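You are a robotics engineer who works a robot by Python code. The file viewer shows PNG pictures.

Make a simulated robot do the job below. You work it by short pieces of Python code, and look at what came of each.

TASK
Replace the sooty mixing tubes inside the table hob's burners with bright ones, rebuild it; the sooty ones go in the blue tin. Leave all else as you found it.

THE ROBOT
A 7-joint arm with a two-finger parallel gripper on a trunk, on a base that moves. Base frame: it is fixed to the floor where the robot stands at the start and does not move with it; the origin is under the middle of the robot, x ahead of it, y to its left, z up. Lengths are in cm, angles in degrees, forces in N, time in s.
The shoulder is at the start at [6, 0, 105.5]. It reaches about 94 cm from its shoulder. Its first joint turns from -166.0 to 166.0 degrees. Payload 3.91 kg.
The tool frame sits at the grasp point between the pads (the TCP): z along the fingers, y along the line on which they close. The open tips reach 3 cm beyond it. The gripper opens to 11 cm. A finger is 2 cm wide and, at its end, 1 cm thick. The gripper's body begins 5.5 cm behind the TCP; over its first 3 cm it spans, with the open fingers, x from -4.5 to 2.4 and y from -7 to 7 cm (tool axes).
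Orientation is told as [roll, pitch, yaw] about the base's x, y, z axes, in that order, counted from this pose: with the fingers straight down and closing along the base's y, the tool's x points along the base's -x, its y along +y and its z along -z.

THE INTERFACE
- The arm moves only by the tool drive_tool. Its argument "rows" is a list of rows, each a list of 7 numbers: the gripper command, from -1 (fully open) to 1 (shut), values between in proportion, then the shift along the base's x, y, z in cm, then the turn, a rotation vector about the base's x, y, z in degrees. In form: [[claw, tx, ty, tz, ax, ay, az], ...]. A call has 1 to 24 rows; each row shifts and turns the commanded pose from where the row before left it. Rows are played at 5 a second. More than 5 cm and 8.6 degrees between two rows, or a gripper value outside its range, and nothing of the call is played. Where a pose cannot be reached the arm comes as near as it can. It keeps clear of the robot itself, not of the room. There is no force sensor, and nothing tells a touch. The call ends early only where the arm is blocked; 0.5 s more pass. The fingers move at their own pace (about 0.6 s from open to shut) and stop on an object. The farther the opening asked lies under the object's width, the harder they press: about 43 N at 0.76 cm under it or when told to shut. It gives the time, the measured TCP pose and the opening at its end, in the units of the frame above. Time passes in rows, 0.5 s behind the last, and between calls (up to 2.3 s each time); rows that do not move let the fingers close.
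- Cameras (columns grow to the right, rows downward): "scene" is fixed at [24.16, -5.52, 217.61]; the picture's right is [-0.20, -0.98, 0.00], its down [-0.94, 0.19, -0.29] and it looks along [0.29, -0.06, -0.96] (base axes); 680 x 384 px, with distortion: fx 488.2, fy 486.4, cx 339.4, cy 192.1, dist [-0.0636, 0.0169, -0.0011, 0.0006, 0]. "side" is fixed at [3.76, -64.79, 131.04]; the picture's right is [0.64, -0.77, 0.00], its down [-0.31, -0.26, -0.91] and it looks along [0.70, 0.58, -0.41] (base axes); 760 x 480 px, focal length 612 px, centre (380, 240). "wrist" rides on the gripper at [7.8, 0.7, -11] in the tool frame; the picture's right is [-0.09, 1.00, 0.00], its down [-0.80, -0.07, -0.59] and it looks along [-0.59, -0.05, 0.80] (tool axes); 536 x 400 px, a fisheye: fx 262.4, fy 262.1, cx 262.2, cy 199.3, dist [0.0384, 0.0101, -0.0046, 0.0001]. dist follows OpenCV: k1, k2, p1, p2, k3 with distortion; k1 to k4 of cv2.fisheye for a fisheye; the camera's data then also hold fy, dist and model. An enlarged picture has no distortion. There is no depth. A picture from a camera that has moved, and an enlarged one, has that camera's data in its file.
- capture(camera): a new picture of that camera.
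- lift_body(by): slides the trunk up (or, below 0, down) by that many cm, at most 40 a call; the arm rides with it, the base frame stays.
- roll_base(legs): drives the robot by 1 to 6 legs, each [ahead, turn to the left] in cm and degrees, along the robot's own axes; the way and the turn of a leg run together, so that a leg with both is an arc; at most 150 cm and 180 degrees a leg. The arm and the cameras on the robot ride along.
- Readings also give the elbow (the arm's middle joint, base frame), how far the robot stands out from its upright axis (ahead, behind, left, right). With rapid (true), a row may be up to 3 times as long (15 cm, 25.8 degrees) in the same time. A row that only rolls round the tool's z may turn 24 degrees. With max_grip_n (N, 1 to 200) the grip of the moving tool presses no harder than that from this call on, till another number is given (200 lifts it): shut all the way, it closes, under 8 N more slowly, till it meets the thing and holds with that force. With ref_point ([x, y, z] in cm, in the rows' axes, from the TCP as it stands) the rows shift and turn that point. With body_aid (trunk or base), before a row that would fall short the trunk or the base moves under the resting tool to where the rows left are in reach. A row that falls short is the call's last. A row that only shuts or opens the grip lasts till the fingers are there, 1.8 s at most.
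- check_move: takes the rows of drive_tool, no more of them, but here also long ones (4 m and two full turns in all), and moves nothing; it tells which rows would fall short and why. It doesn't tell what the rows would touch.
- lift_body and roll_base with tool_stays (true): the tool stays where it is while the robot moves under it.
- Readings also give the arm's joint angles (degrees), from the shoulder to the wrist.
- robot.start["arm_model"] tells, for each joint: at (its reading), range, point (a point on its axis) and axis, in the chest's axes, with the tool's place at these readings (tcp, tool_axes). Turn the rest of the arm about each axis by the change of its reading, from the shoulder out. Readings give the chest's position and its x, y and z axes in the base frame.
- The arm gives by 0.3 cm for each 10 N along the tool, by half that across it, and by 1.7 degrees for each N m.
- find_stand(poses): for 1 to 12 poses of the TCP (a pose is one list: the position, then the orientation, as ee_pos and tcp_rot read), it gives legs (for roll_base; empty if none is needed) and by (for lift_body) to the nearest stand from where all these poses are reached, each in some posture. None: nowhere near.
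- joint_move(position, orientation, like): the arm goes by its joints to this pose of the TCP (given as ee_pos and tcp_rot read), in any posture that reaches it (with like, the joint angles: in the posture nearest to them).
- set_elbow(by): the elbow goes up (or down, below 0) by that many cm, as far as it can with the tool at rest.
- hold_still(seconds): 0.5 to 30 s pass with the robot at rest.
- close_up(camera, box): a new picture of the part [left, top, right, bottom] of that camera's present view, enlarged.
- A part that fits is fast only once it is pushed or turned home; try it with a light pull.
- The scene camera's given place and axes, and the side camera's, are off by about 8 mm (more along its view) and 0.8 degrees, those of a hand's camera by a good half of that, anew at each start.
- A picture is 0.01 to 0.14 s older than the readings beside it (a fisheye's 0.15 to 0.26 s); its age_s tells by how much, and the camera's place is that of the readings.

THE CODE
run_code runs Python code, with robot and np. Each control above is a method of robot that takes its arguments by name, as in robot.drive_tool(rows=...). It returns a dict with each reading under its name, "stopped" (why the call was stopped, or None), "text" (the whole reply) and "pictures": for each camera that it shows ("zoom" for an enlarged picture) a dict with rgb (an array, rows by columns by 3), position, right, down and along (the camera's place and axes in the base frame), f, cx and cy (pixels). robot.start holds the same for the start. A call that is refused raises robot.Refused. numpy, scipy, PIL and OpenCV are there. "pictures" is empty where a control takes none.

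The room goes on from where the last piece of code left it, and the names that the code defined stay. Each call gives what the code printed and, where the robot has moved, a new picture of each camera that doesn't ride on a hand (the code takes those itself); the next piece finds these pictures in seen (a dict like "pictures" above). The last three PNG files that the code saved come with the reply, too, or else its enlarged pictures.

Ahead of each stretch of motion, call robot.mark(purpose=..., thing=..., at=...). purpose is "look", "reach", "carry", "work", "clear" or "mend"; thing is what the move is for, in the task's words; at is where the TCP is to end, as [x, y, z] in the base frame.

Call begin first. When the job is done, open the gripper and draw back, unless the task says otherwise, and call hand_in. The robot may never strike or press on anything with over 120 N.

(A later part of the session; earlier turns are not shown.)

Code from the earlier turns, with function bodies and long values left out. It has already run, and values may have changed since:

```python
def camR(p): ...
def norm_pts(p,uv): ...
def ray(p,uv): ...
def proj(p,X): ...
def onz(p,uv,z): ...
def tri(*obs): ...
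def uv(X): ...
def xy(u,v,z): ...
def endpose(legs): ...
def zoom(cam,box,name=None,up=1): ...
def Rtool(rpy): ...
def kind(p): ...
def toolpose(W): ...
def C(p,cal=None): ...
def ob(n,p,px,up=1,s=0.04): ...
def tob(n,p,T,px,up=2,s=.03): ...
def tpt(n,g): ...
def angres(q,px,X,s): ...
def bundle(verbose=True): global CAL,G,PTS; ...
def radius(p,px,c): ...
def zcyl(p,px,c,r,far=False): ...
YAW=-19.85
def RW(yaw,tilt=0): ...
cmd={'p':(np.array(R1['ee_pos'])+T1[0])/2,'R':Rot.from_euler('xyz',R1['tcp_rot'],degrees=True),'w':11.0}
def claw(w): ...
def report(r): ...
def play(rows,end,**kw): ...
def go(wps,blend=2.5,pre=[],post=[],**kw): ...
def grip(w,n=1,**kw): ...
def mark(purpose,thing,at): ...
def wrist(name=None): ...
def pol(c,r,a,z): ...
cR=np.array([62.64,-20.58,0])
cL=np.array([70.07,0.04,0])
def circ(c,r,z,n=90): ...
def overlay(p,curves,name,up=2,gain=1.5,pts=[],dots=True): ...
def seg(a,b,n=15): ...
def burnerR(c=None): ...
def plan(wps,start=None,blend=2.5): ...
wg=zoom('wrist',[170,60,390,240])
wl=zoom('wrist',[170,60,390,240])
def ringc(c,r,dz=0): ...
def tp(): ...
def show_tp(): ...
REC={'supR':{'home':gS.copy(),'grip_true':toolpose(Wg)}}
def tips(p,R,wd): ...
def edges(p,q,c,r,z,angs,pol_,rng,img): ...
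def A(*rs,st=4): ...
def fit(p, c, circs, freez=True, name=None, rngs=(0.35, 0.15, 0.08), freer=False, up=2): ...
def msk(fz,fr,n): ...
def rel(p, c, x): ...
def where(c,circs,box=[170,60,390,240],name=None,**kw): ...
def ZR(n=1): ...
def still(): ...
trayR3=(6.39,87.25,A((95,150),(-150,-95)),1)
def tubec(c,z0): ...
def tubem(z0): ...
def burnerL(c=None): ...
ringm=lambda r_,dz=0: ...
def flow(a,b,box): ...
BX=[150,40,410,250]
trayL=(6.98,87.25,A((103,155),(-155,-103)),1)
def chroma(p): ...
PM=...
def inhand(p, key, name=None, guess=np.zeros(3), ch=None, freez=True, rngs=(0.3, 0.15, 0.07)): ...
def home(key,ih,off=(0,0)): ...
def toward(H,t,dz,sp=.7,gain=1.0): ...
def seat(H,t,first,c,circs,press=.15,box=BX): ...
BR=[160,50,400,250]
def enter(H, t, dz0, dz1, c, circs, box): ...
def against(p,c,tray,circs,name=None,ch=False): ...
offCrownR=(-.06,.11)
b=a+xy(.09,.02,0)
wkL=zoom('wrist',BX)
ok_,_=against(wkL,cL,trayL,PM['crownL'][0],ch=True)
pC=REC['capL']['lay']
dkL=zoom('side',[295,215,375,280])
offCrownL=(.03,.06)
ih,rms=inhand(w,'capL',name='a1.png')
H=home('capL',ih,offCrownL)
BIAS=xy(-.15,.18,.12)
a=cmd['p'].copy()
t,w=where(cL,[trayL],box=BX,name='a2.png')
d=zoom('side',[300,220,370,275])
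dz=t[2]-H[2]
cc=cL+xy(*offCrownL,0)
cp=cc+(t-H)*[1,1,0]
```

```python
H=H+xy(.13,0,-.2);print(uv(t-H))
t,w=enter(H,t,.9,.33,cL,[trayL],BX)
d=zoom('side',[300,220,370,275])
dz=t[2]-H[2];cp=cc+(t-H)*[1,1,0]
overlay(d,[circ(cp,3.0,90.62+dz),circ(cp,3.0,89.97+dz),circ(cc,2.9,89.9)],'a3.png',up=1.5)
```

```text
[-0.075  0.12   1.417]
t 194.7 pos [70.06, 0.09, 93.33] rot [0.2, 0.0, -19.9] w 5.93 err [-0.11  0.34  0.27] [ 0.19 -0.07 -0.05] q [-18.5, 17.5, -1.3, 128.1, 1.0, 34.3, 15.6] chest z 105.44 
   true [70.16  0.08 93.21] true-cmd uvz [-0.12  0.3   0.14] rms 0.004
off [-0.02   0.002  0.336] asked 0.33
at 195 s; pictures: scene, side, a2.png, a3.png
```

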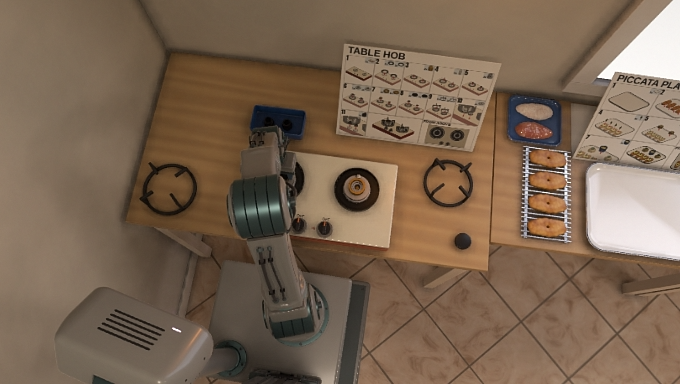

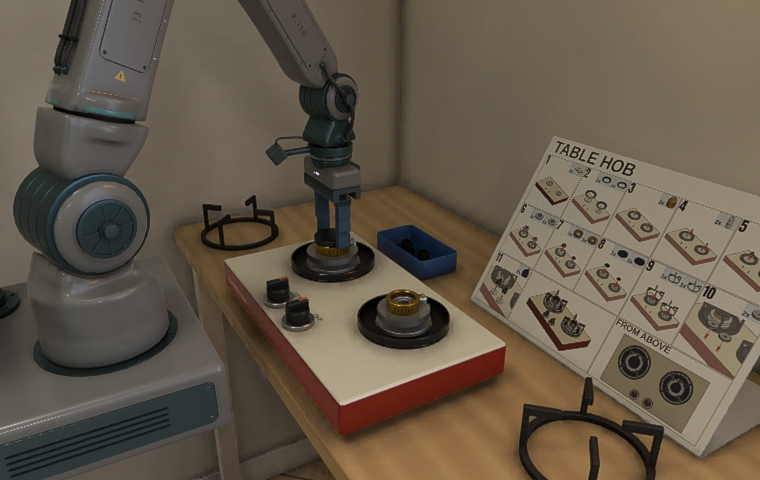

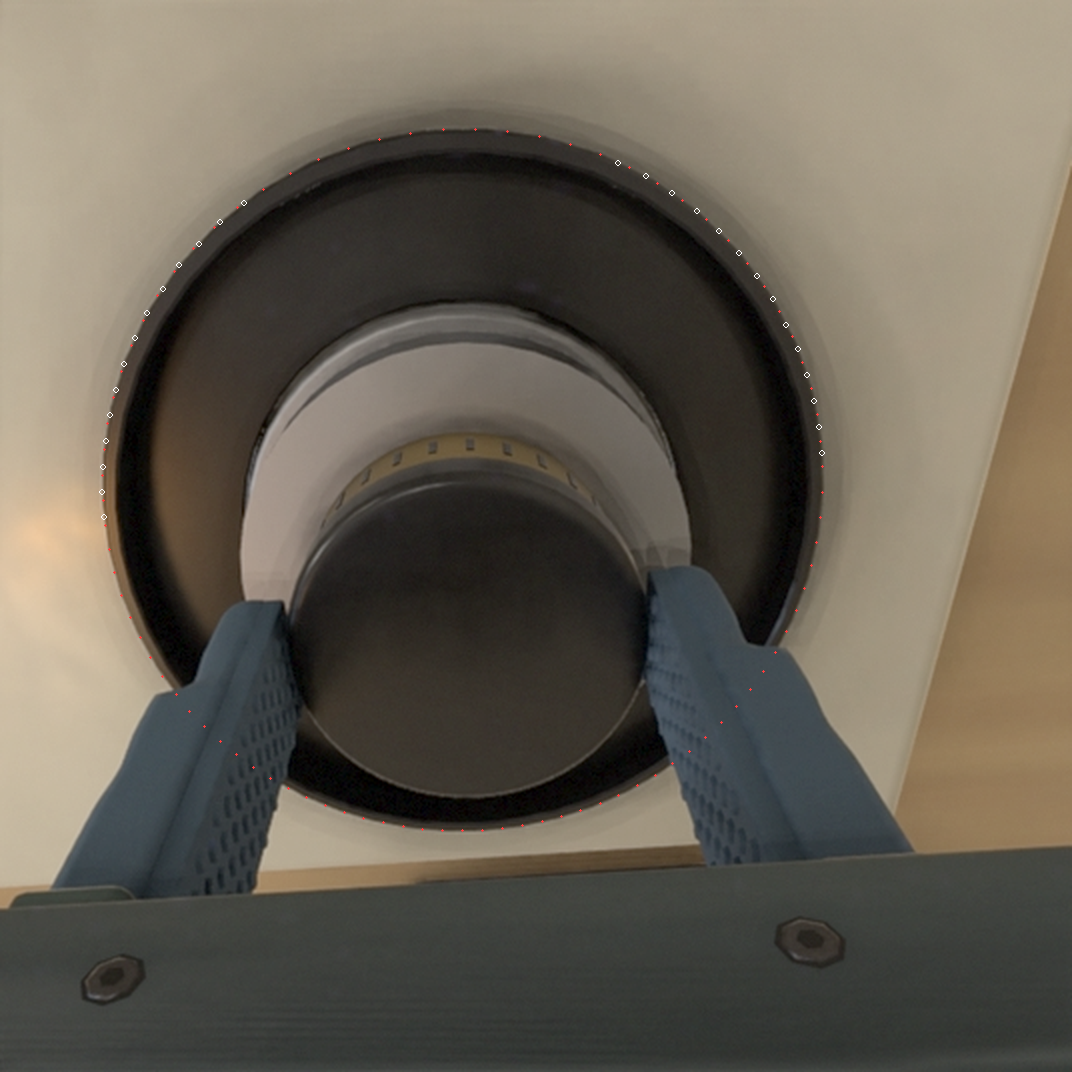

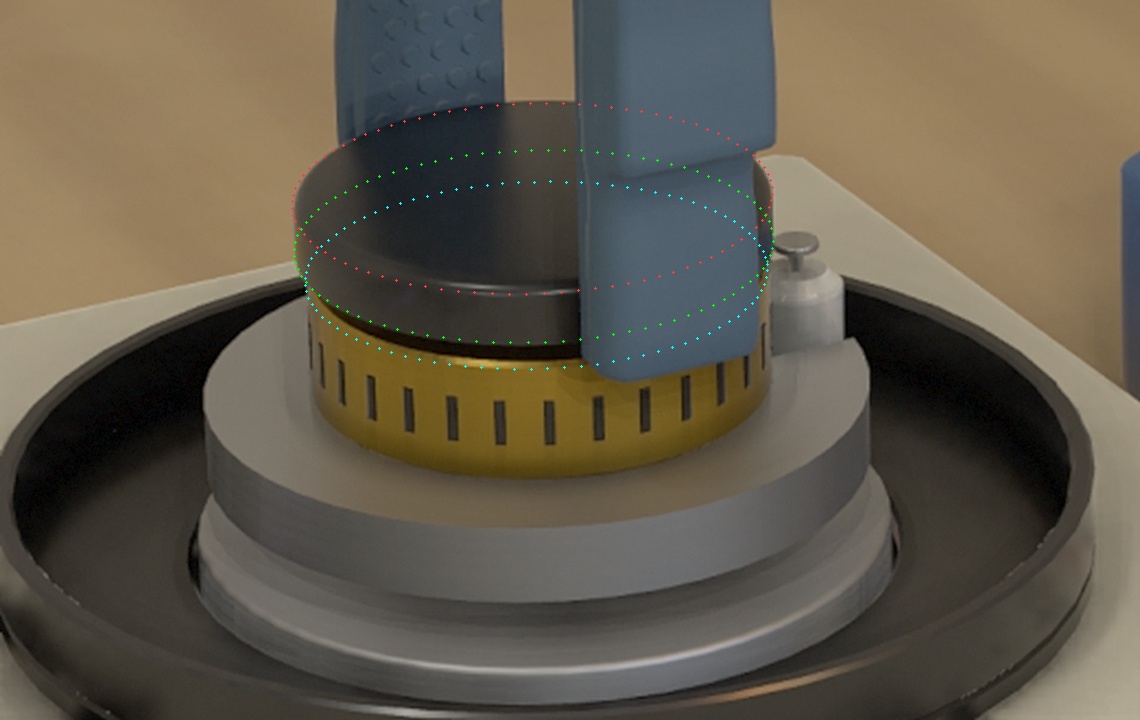

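```python
r=go([(cmd['p']+xy(0,-.02,-.46),None,None,.25)])
t,w=where(cL,[trayL],box=BX);print('off',uv(t-H))
d=zoom('side',[300,220,370,275])
overlay(d,[circ(cc,3.0,90.62),circ(cc,3.0,89.97)],'a3.png',up=1.5)
```

```text
t 195.3 pos [70.12, -0.0, 92.97] rot [0.2, -0.1, -19.9] w 5.93 err [-0.04  0.27  0.37] [ 0.15 -0.16 -0.05] q [-18.4, 17.9, -1.3, 128.4, 1.0, 33.6, 15.6] chest z 105.45 
   true [70.1  -0.01 92.9 ] true-cmd uvz [-0.14  0.22  0.3 ] rms 0.005
off [-0.045 -0.1    0.03 ]
at 195 s; pictures: scene, side, a3.png
```

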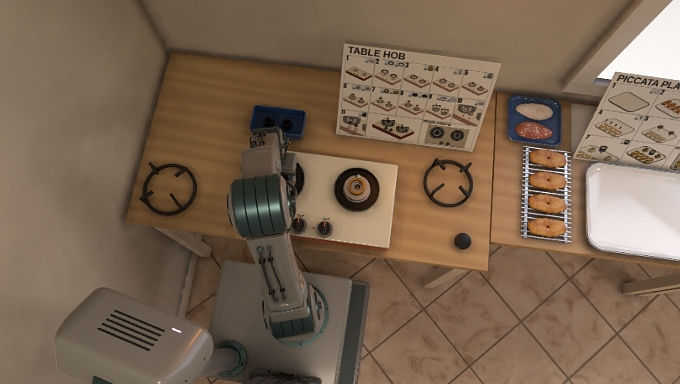

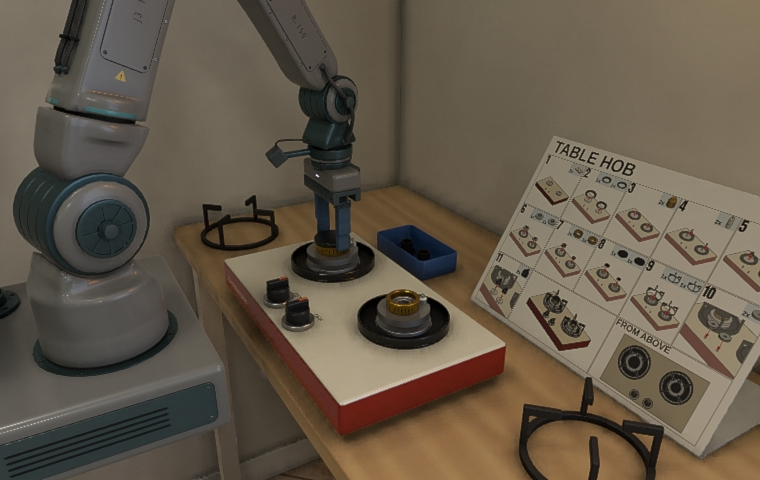

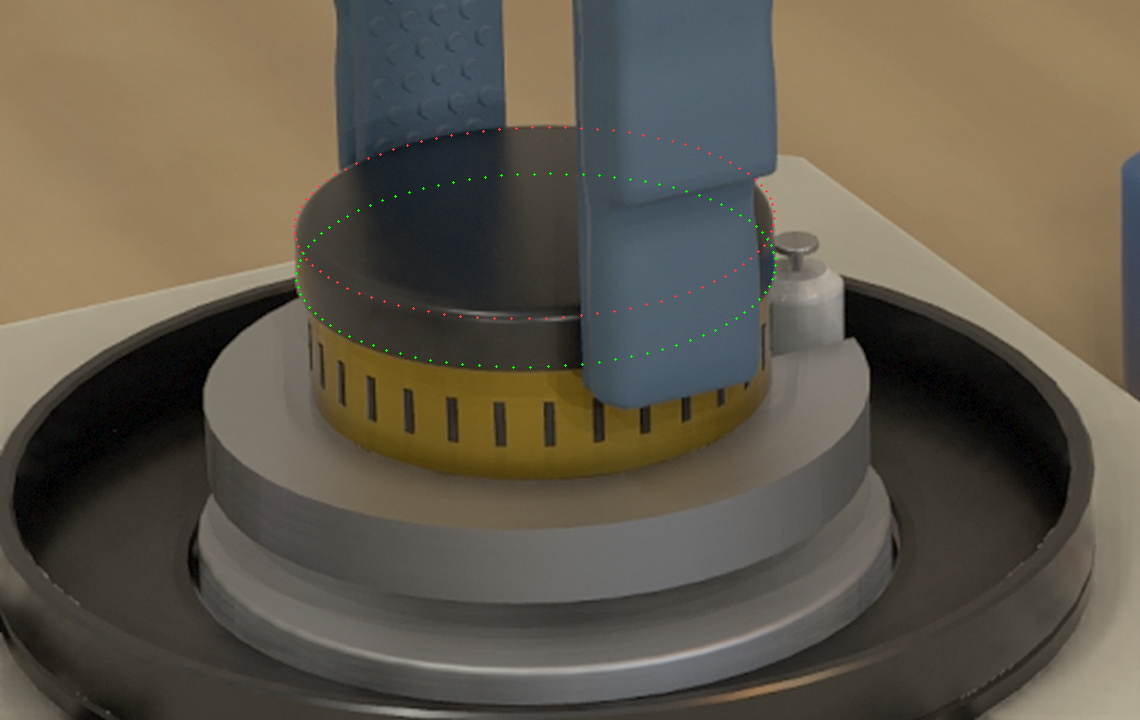

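```python
mark('clear','left burner cap',cmd['p']+[0,0,4])
r=grip(7.8)
pC=REC['capR']['lay']
mark('reach','right burner cap',pC)
a=cmd['p'].copy()
r=go([(a+[0,0,4],None,None,3),(pC+[0,0,12],None,6.8,4.5),(pC+[0,0,1.5],None,None,3),(pC+[0,0,-.1],None,None,1)],blend=3)
still()
PM['capR']=([(2.4,90.6,A((-96,96)),1)],False)
w=zoom('wrist',BR);print(inhand(w,'capR',name='a1.png'),inhand(w,'capR',freez=False),'lay',inhand(REC['capR']['laypic'],'capR'),inhand(REC['capR']['laypic'],'capR',freez=False),toolpose(w)[0][2])
d=zoom('side',[275,205,395,290],'a3.png',1.5)
```

```text
t 195.9 pos [69.94, -0.07, 92.77] rot [0.1, -0.1, -19.9] w 7.88 err [-0.22  0.2   0.17] [ 0.06 -0.13 -0.05] q [-18.6, 18.0, -1.4, 128.6, 0.9, 33.4, 15.8] chest z 105.43 
t 200.5 pos [42.78, -47.79, 83.6] rot [0.2, 0.1, -19.7] w 6.79 err [-0.01  0.08  0.25] [0.22 0.03 0.15] q [46.5, 43.3, -14.5, 103.8, 17.3, 35.2, -72.4] chest z 105.47 
(array([-0.061, -0.036, -0.08 ]), np.float64(0.003)) (array([-0.123, -0.035,  0.   ]), np.float64(0.005)) lay (array([ 0.007, -0.003, -0.046]), np.float64(0.002)) (array([-0.029, -0.004,  0.   ]), np.float64(0.001)) 83.43508744504238
at 201 s; pictures: scene, side, a1.png, a3.png
```

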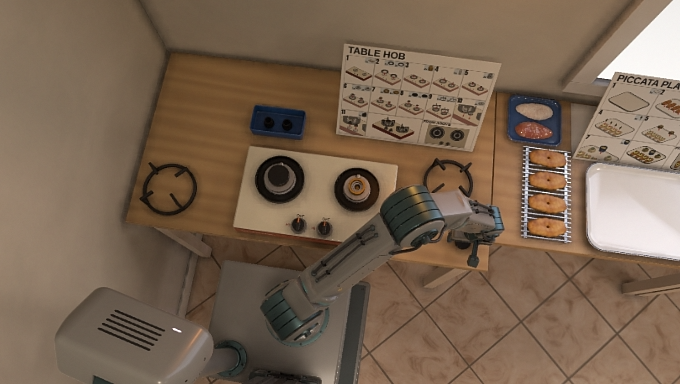

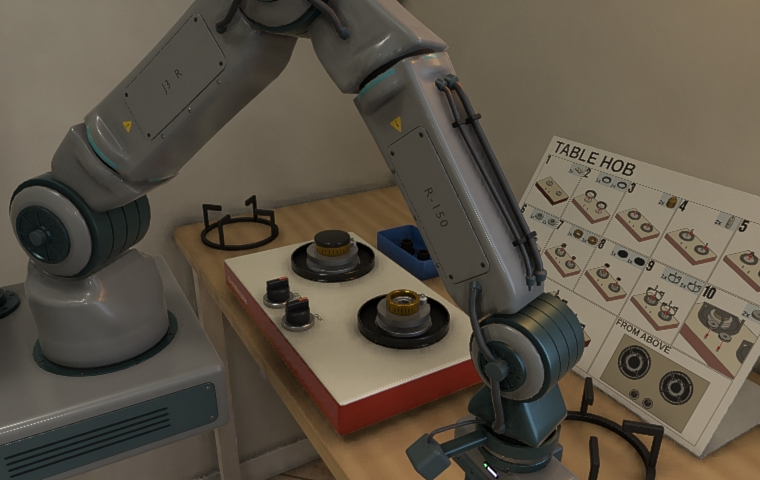

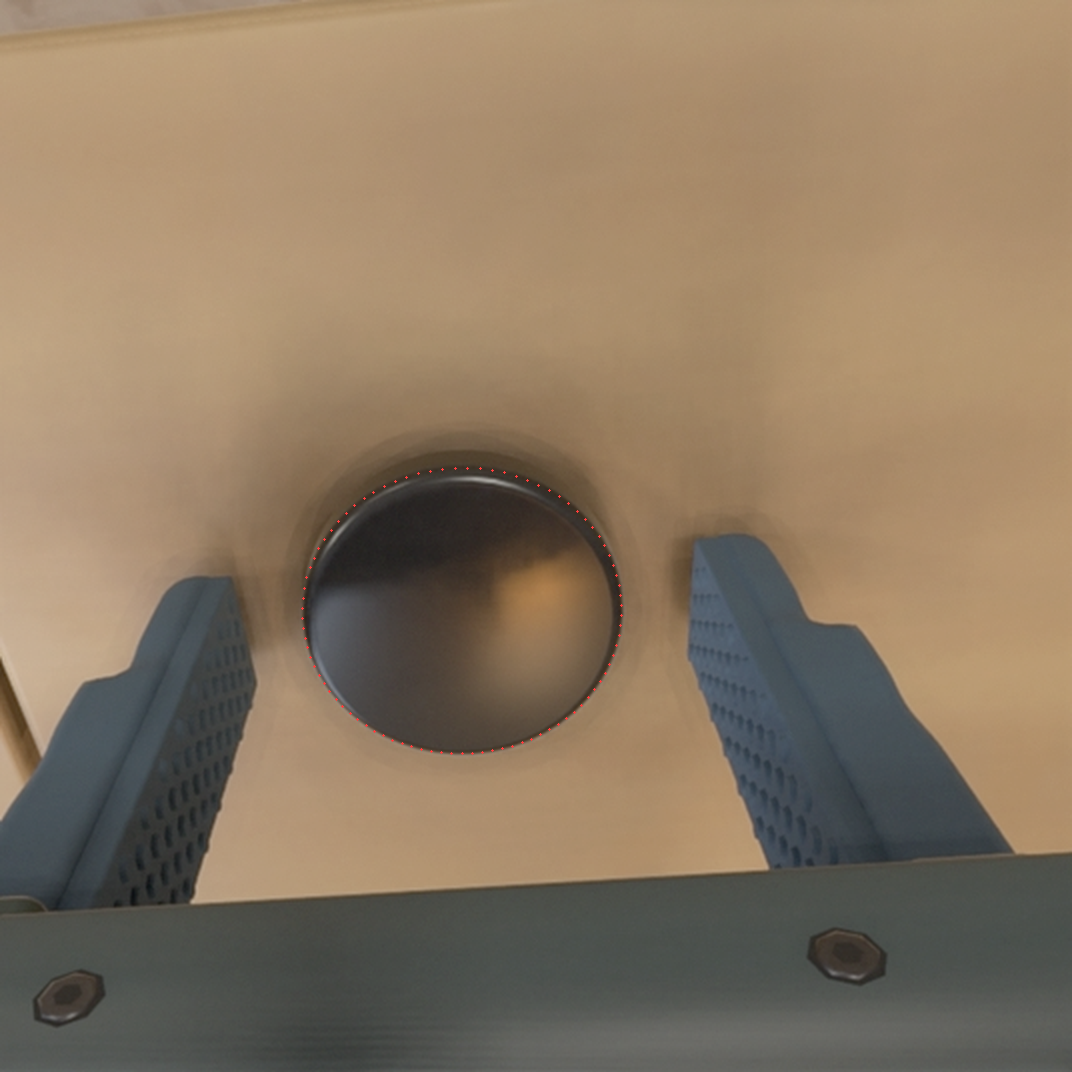

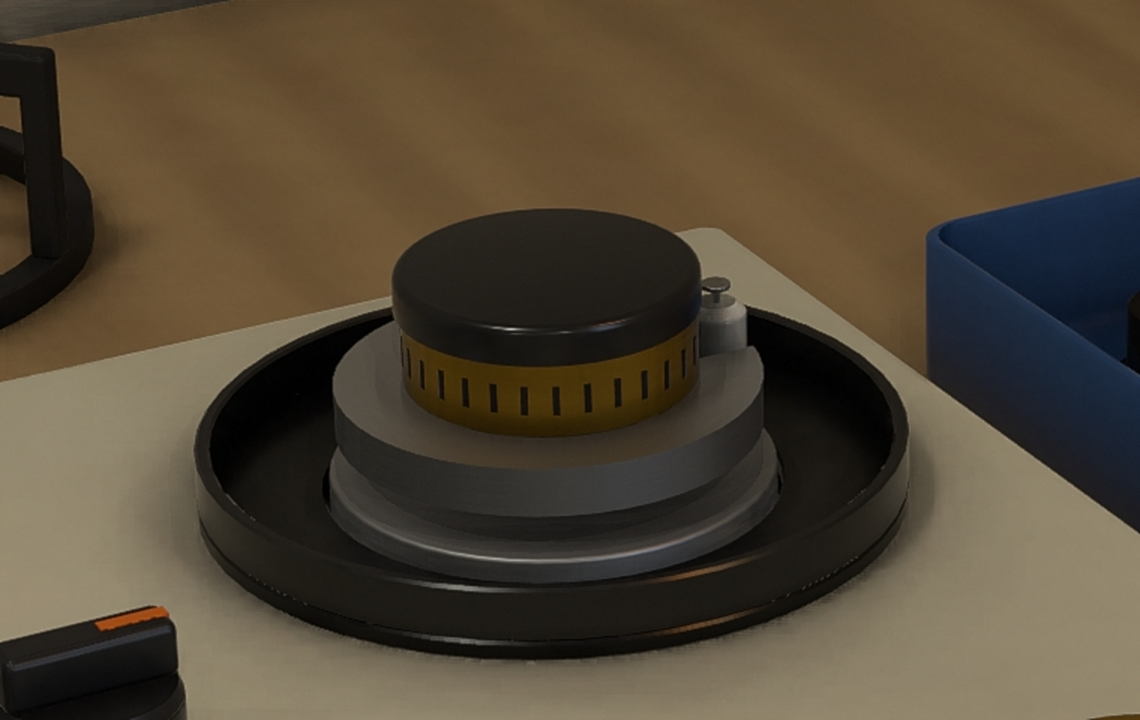

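```python
r=go([(cmd['p']+xy(-.1,-.03,-.05),None,6.0,.4)],post=[[1,0,0,0,0,0,0]],max_grip_n=18);cmd['w']=0
PM['capR']=([(2.4,90.6,A((-80,80)),1)],False)
w=zoom('wrist',BR);ih,rms=inhand(w,'capR',name='a1.png');ref,_=inhand(REC['capR']['laypic'],'capR');print(ih,rms,ref,inhand(w,'capR',freez=False))
ih=ih-ref+[-.082,0,0];ih[1]=0;print(ih)
H=home('capR',ih,offCrownR);print(H)
BIAS=xy(-.13,.19,.13)
mark('carry','right burner cap',H)
a=cmd['p'].copy()
r=go([(a+[0,0,12.5],None,None,3.5),(H-BIAS+[0,0,3.7],None,None,4),(H-BIAS+[0,0,1.2],None,None,2)],blend=3)
still()
t,w=where(cR,[trayR3],box=BR,name='a2.png');print('off',uv(t-H),inhand(w,'capR'))
d=zoom('side',[368,268,438,323])
dz=t[2]-H[2];cc=cR+xy(*offCrownR,0);cp=cc+(t-H)*[1,1,0]
overlay(d,[circ(cp,2.4,90.62+dz),circ(cp,2.4,89.97+dz),circ(cc,2.3,89.9)],'a3.png',up=1.5)
```

```text
t 202.4 pos [42.75, -47.65, 83.59] rot [0.1, 0.1, -19.8] w 4.66 err [0.07 0.22 0.29] [0.13 0.06 0.05] q [46.6, 43.2, -14.5, 103.9, 17.3, 35.2, -72.5] chest z 105.47 
[ 0.115  0.001 -0.211] 0.003 [-0.003 -0.004 -0.033] (array([-0.046,  0.004,  0.   ]), np.float64(0.006))
[ 0.036  0.    -0.178]
[ 62.587 -20.444  93.257]
t 206.0 pos [62.72, -20.63, 94.55] rot [0.1, 0.1, -19.7] w 4.66 err [0.07 0.04 0.22] [0.13 0.06 0.15] q [6.4, 16.5, -11.0, 127.4, 5.4, 36.7, -22.2] chest z 105.47 
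   true [ 62.8  -20.5   94.48] true-cmd uvz [0.09 0.21 0.15] rms 0.004
off [0.219 0.016 1.22 ] (array([ 0.141, -0.001, -0.299]), np.float64(0.004))
at 207 s; pictures: scene, side, a1.png, a2.png, a3.png
```

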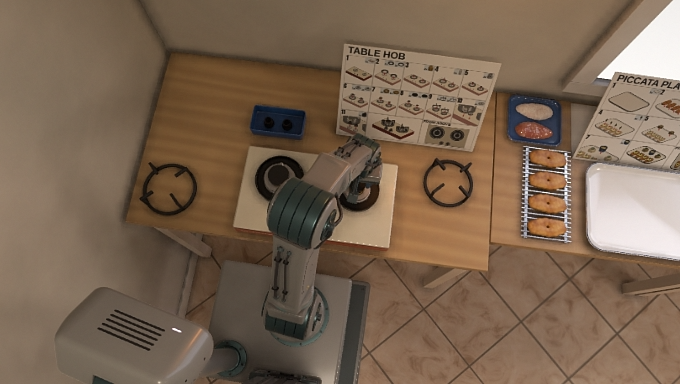

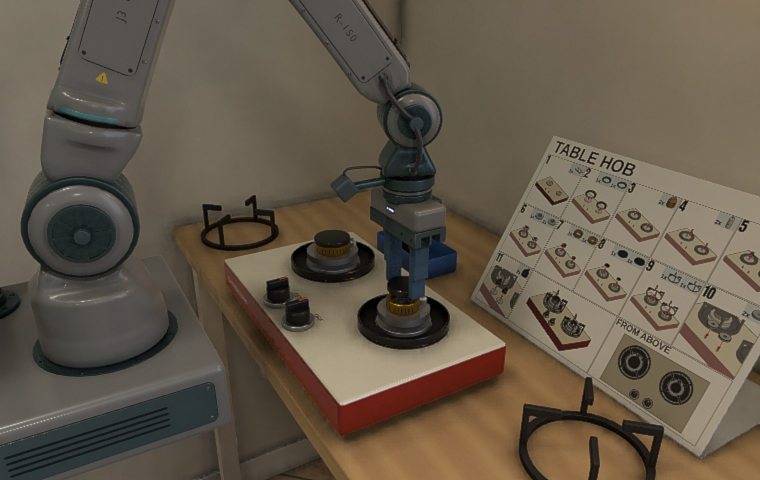

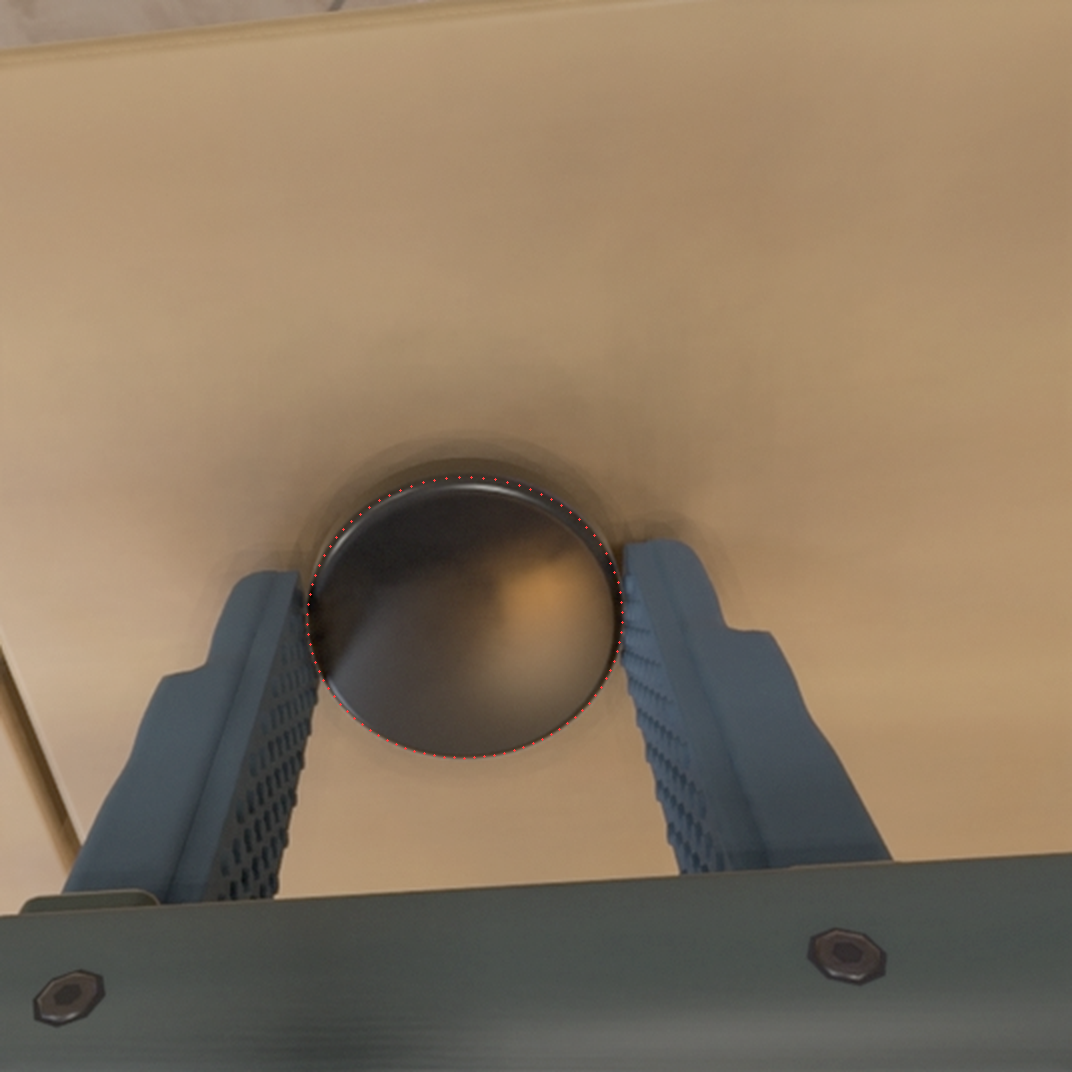

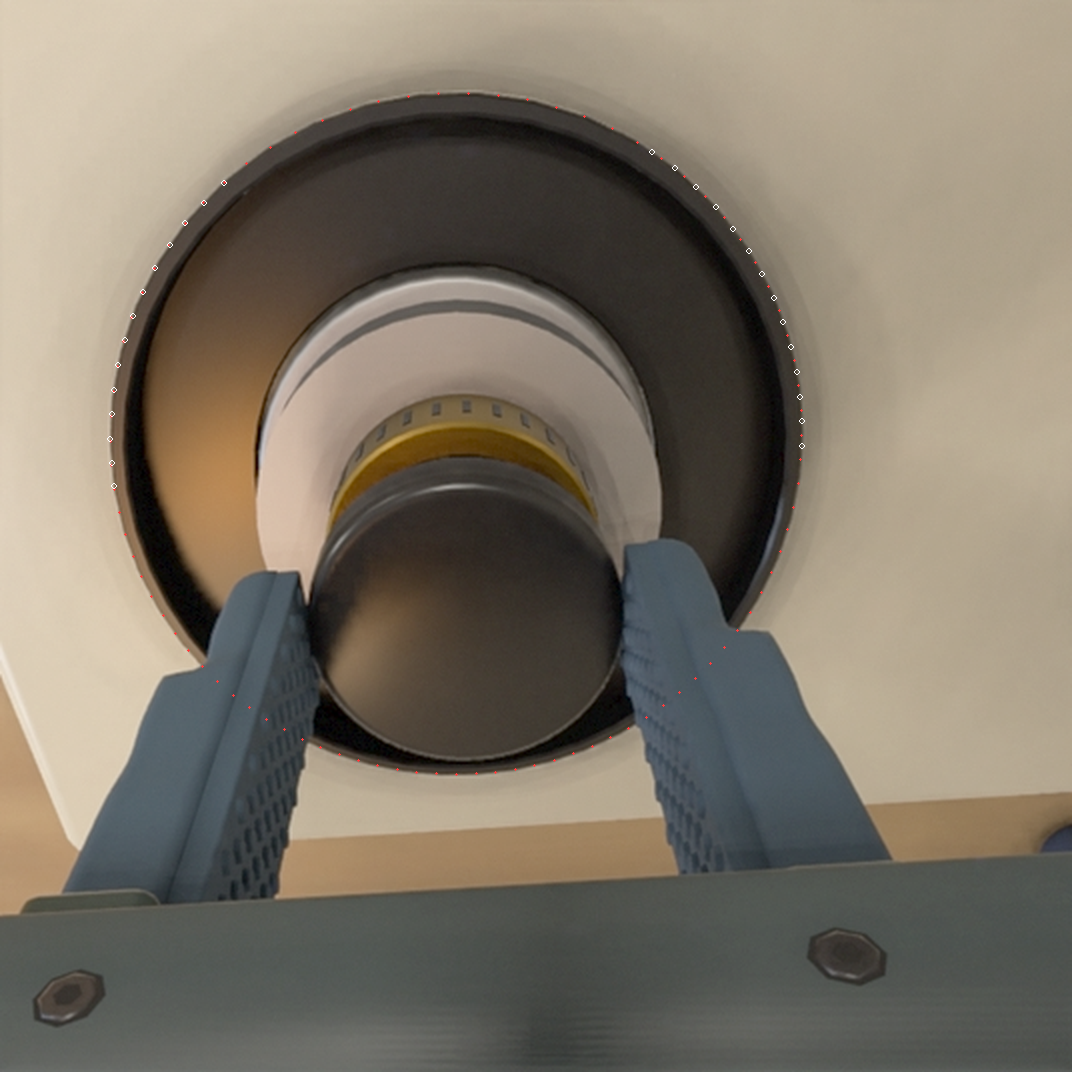

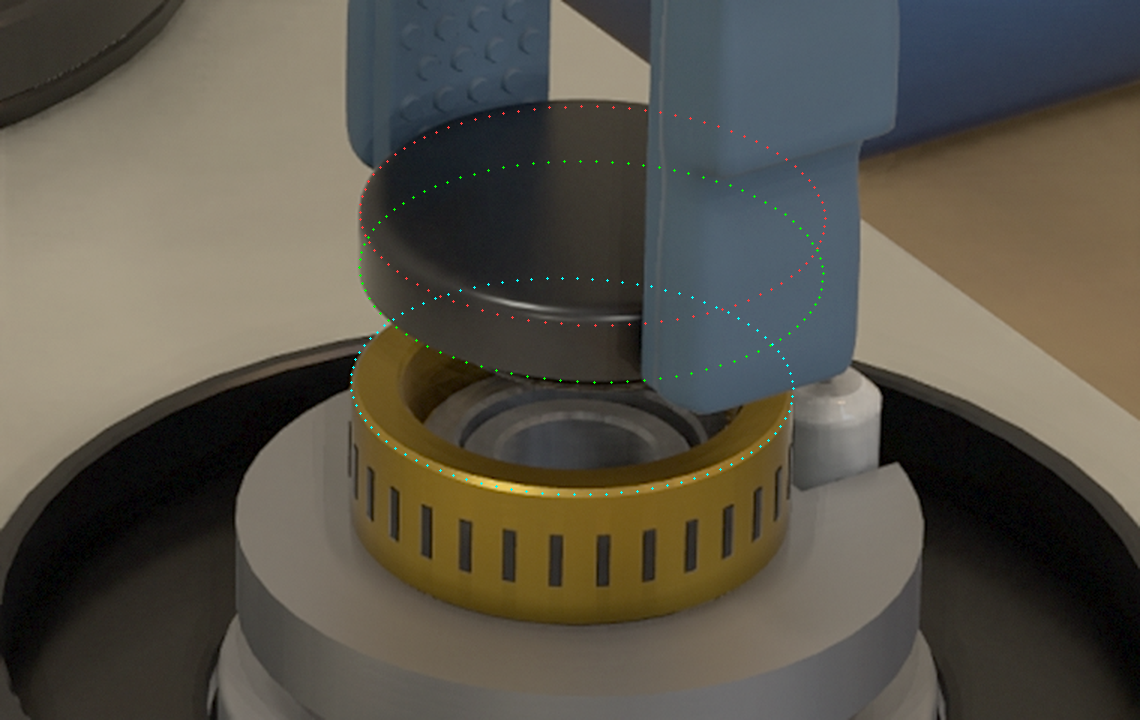

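```python
H=H+xy(.025,-.01,-.03)
t,w=enter(H,t,.9,.33,cR,[trayR3],BR)
d=zoom('side',[368,268,438,323])
dz=t[2]-H[2];cp=cc+(t-H)*[1,1,0]
overlay(d,[circ(cp,2.4,90.62+dz),circ(cp,2.4,89.97+dz),circ(cc,2.3,89.9)],'a3.png',up=1.5)
```

```text
t 207.6 pos [62.43, -20.56, 93.67] rot [0.2, 0.1, -19.8] w 4.66 err [-0.02  0.07  0.26] [0.22 0.03 0.05] q [6.7, 17.3, -10.8, 128.3, 5.8, 35.0, -22.6] chest z 105.47 
   true [ 62.52 -20.42  93.63] true-cmd uvz [-0.01  0.22  0.23] rms 0.006
off [-0.095  0.012  0.407] asked 0.33
at 208 s; pictures: scene, side, a2.png, a3.png
```

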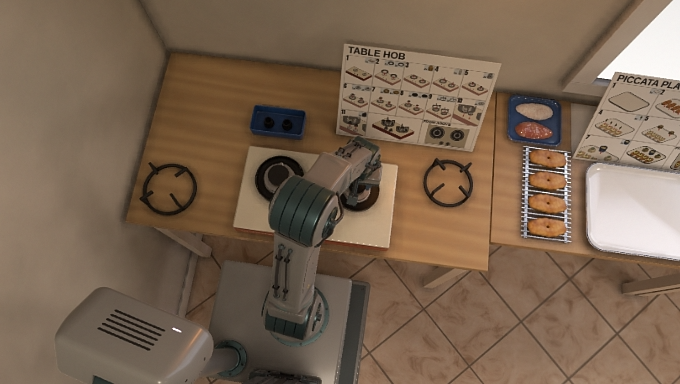

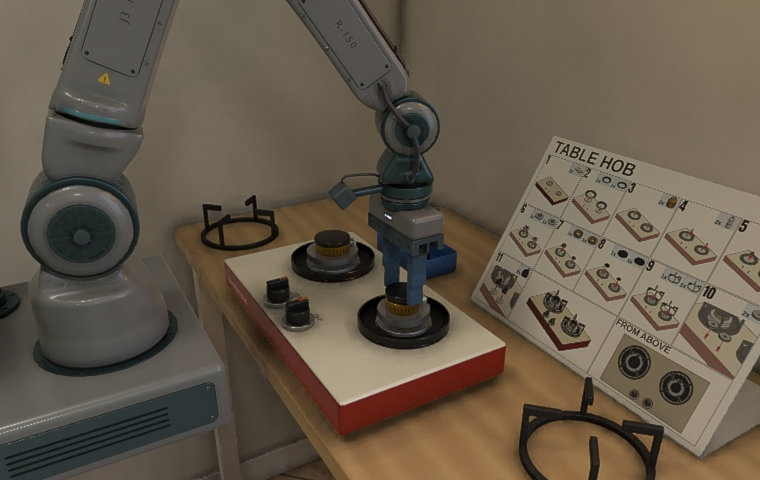

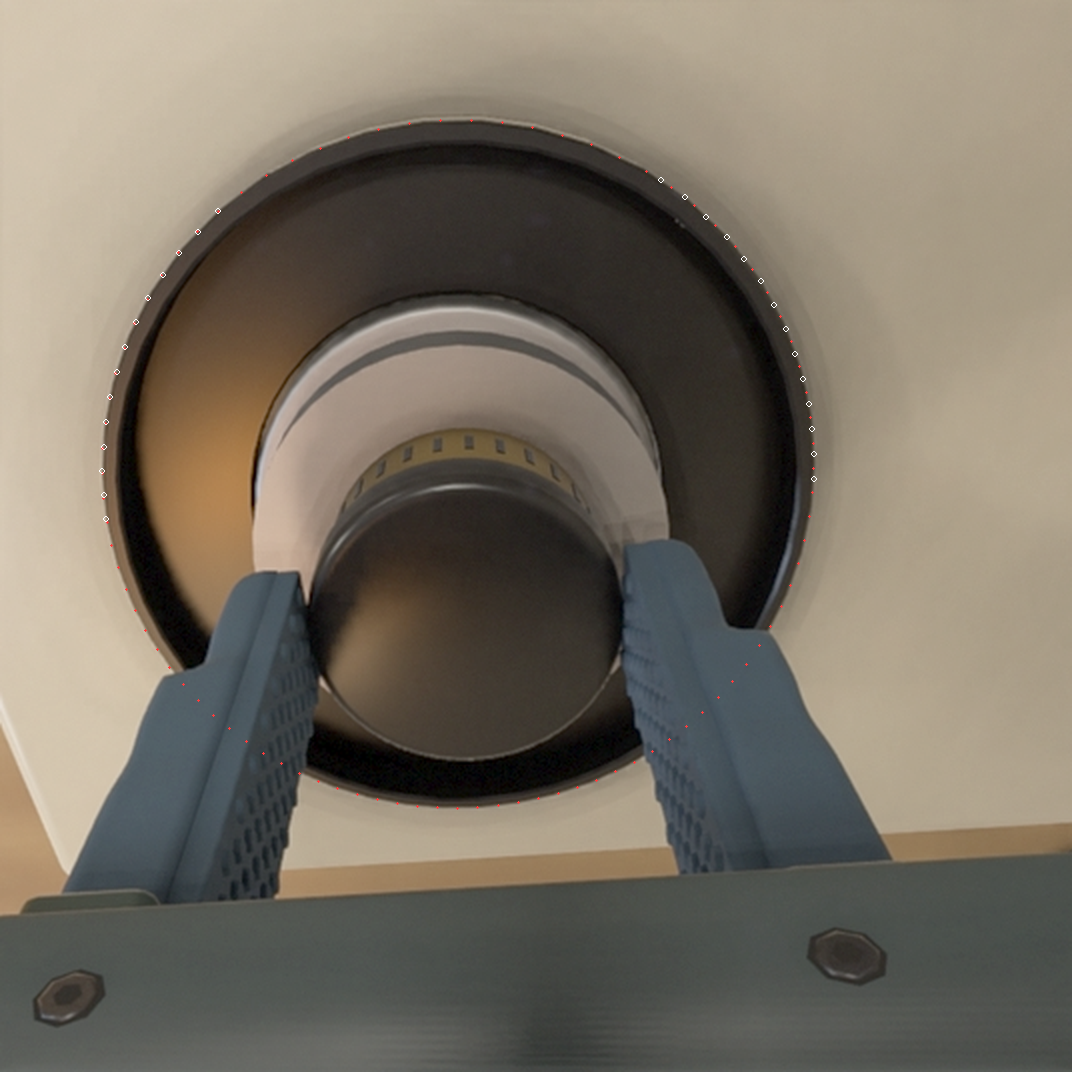

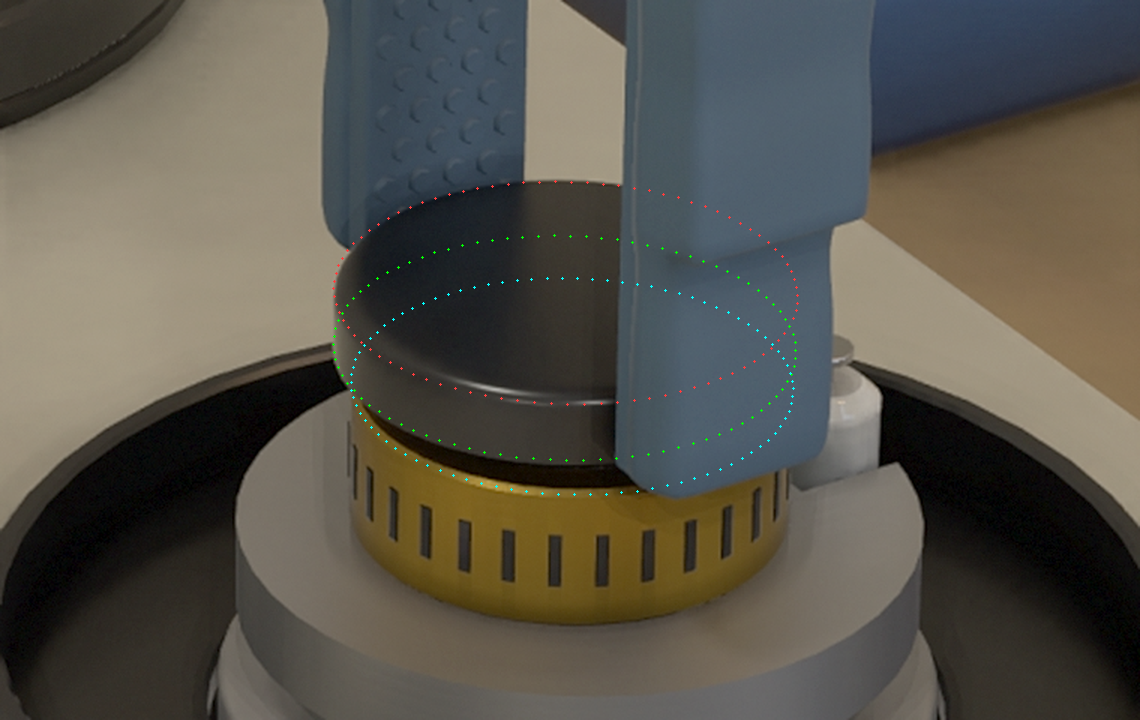

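```python
a=cmd['p'].copy();b=a+xy(.13,-.08,0)
r=go([(b+[0,0,-.15],None,None,.2),(b+[0,0,-.52],None,None,.25)])
t,w=where(cR,[trayR3],box=BR);print('off',uv(t-H))
d=zoom('side',[368,268,438,323])
overlay(d,[circ(cR,2.4,90.62),circ(cR,2.4,89.97)],'a3.png',up=1.5)
```

```text
t 208.6 pos [62.48, -20.62, 93.34] rot [0.1, 0.0, -19.8] w 4.66 err [-0.07  0.12  0.45] [ 0.09 -0.03  0.05] q [6.8, 17.9, -10.7, 128.2, 6.0, 34.4, -22.9] chest z 105.54 
   true [ 62.62 -20.53  93.17] true-cmd uvz [-0.01  0.23  0.28] rms 0.007
off [ 0.034 -0.058 -0.055]
at 209 s; pictures: scene, side, a3.png
```

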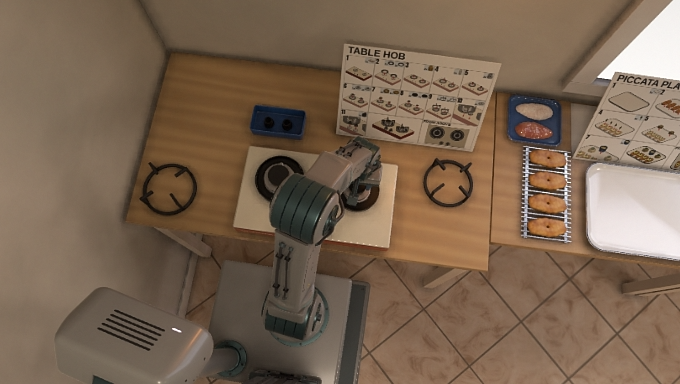

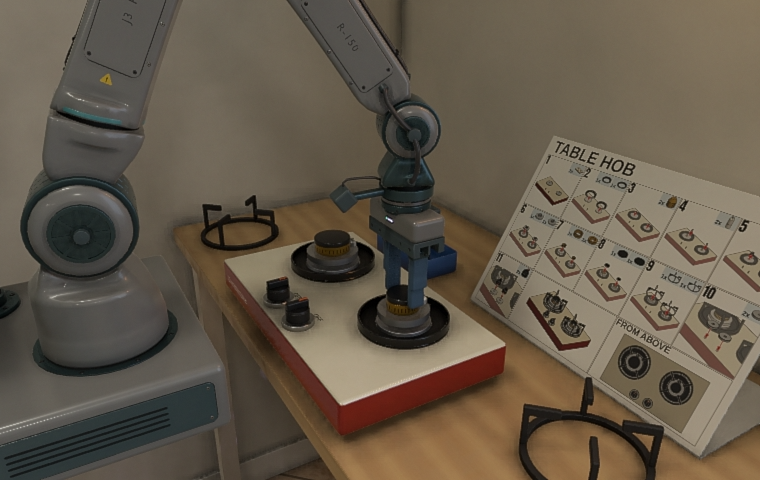

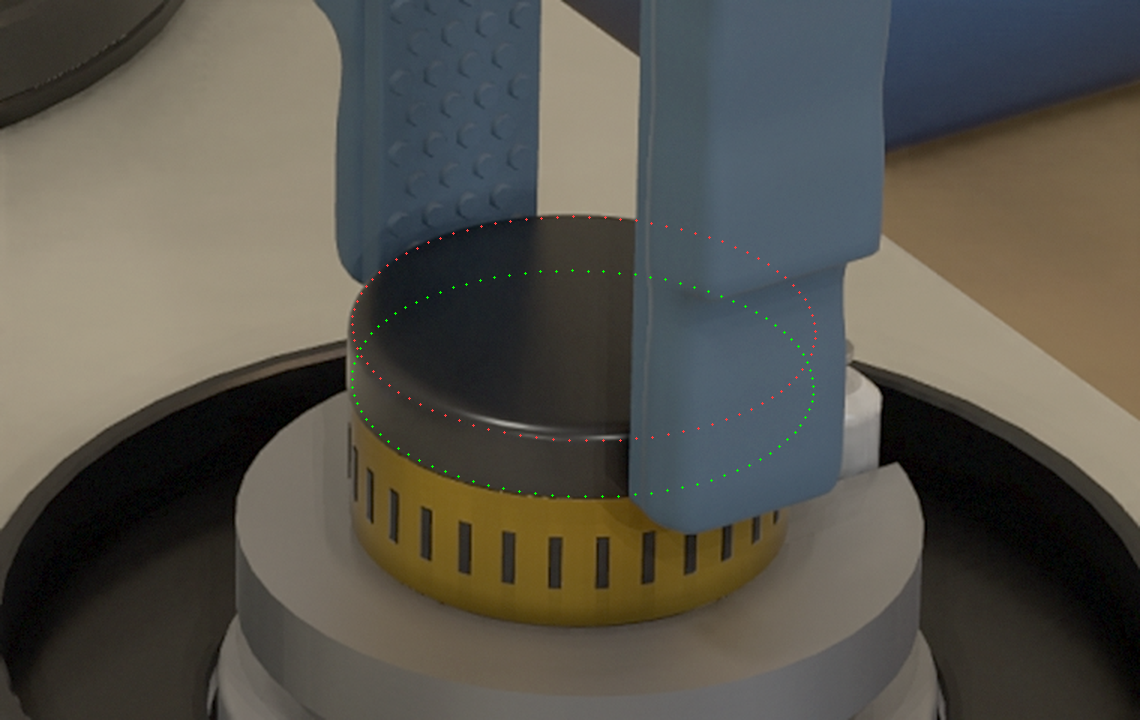

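```python
mark('clear','right burner cap',cmd['p']+[0,0,4])
r=grip(6.6)
pS=REC['supR']['lay']+[0,0,.1]
mark('reach','right pan support',pS)
a=cmd['p'].copy()
r=go([(a+[0,0,4],None,None,3),(pS+[0,0,10],RW(YAW+45),3.6,4),(pS+[0,0,1.5],None,None,3),(pS,None,None,1)],blend=3)
still()
def ringin(p,r_,name=None,z0=91.25):
    # ring centre and height against the tool
    tp_=toolpose(p)[0];c=pol(tp_,r_-.99,YAW+45,0);dz=tp_[2]-z0
    x,rms=fit(p,c,ringm(r_,dz),name=name);return uv(c+x[:3]-tp_*[1,1,0]),round(rms,3)
w=zoom('wrist',BR);print(ringin(w,7.39,'a1.png'),'first grip',ringin(wg,7.39),ringin(wl,7.39))
d=zoom('side',[340,260,470,360],'a3.png',1.5)
```

```text
t 209.2 pos [62.52, -20.65, 93.09] rot [0.1, 0.0, -19.8] w 6.58 err [-0.03  0.09  0.2 ] [ 0.09 -0.03  0.05] q [6.9, 18.0, -10.7, 128.2, 6.0, 34.2, -22.9] chest z 105.52 
t 212.8 pos [54.77, -51.29, 85.21] rot [0.2, 0.0, 25.2] w 3.59 err [-0.08 -0.1   0.06] [0.18 0.09 0.05] q [43.1, 48.1, -5.0, 87.6, 5.2, 44.8, -96.0] chest z 105.56 
(array([4.518, 4.54 , 0.063]), np.float64(0.003)) first grip (array([ 4.58 ,  4.591, -0.079]), np.float64(0.004)) (array([ 4.553,  4.576, -0.109]), np.float64(0.005))
at 213 s; pictures: scene, side, a1.png, a3.png
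```

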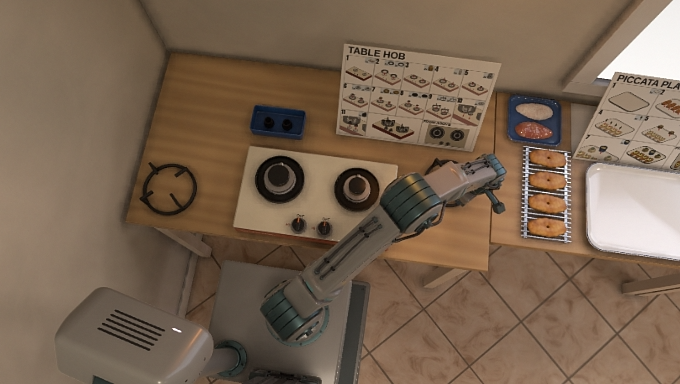

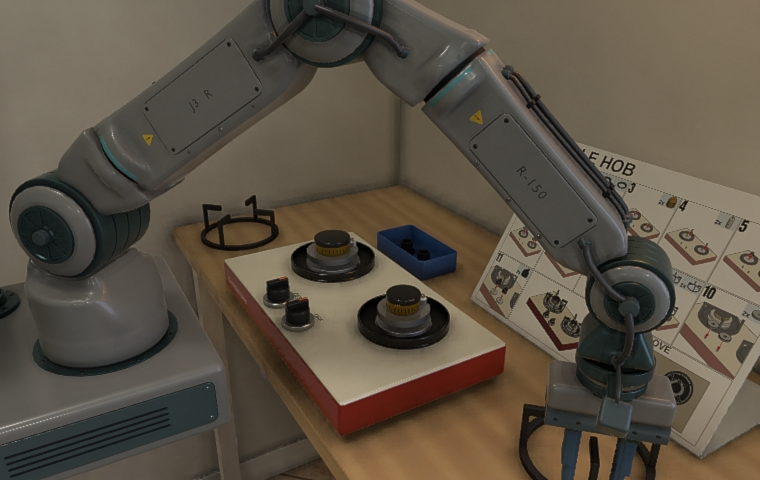

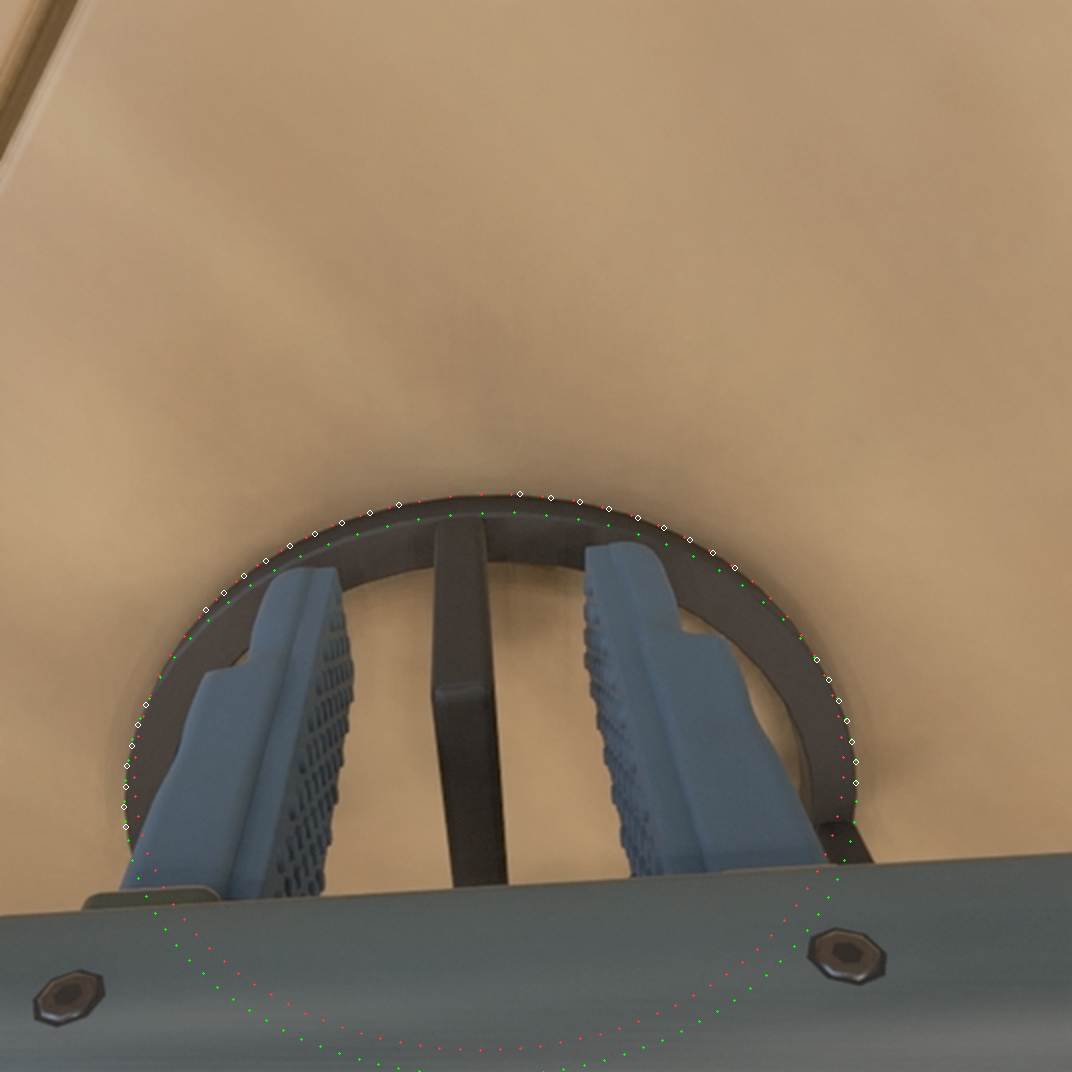

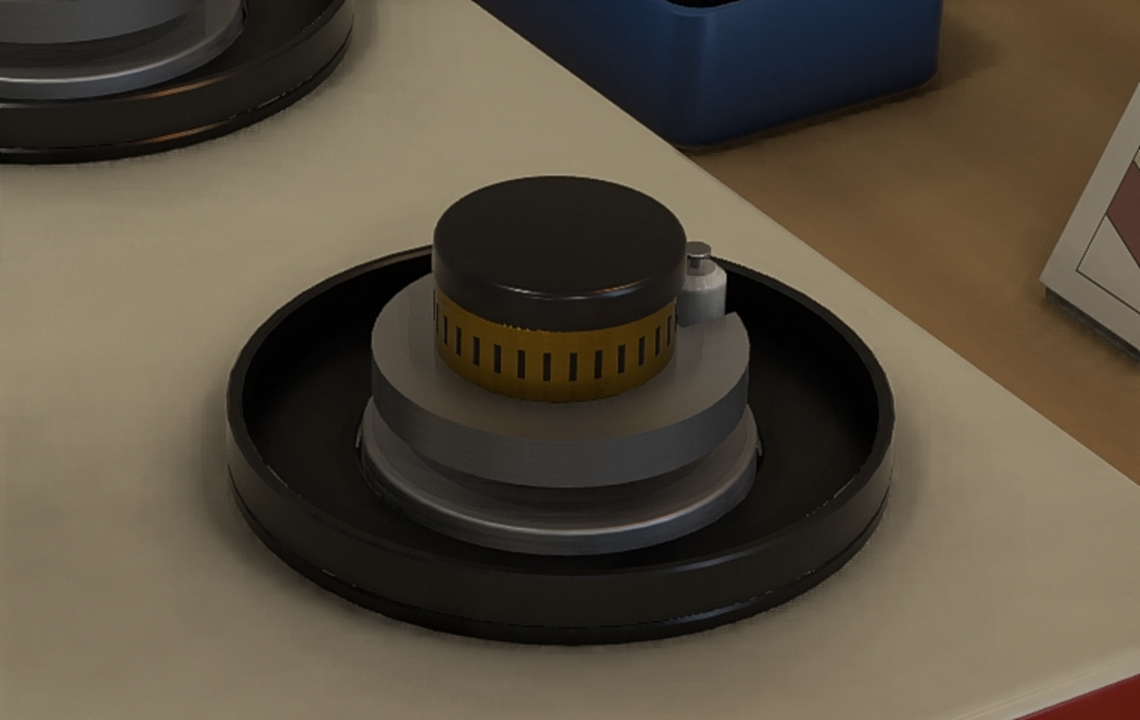

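```python
print(cmd['p'], cmd['w'])
print({k:{kk:(np.round(vv,2).tolist() if hasattr(vv,'__len__') and not hasattr(vv,'as_quat') else vv) for kk,vv in v.items()} if isinstance(v,dict) else v for k,v in REC.items() if k.startswith('sup')})
import inspect
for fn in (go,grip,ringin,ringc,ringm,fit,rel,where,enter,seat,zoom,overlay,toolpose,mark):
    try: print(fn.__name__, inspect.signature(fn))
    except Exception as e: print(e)
mark('reach','right pan support',cmd['p'])
r=grip(0,max_grip_n=200)
w=zoom('wrist',BR)
print(ringin(w,7.39,'a1.png'))
```

```text
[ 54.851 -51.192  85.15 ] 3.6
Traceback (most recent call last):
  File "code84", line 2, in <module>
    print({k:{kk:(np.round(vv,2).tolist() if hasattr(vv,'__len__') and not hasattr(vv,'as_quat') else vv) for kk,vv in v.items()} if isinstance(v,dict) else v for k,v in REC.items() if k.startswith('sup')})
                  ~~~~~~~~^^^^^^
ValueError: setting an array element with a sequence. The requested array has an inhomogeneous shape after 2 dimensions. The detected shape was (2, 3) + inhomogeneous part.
at 213 s; pictures: none, as the robot has not moved
```

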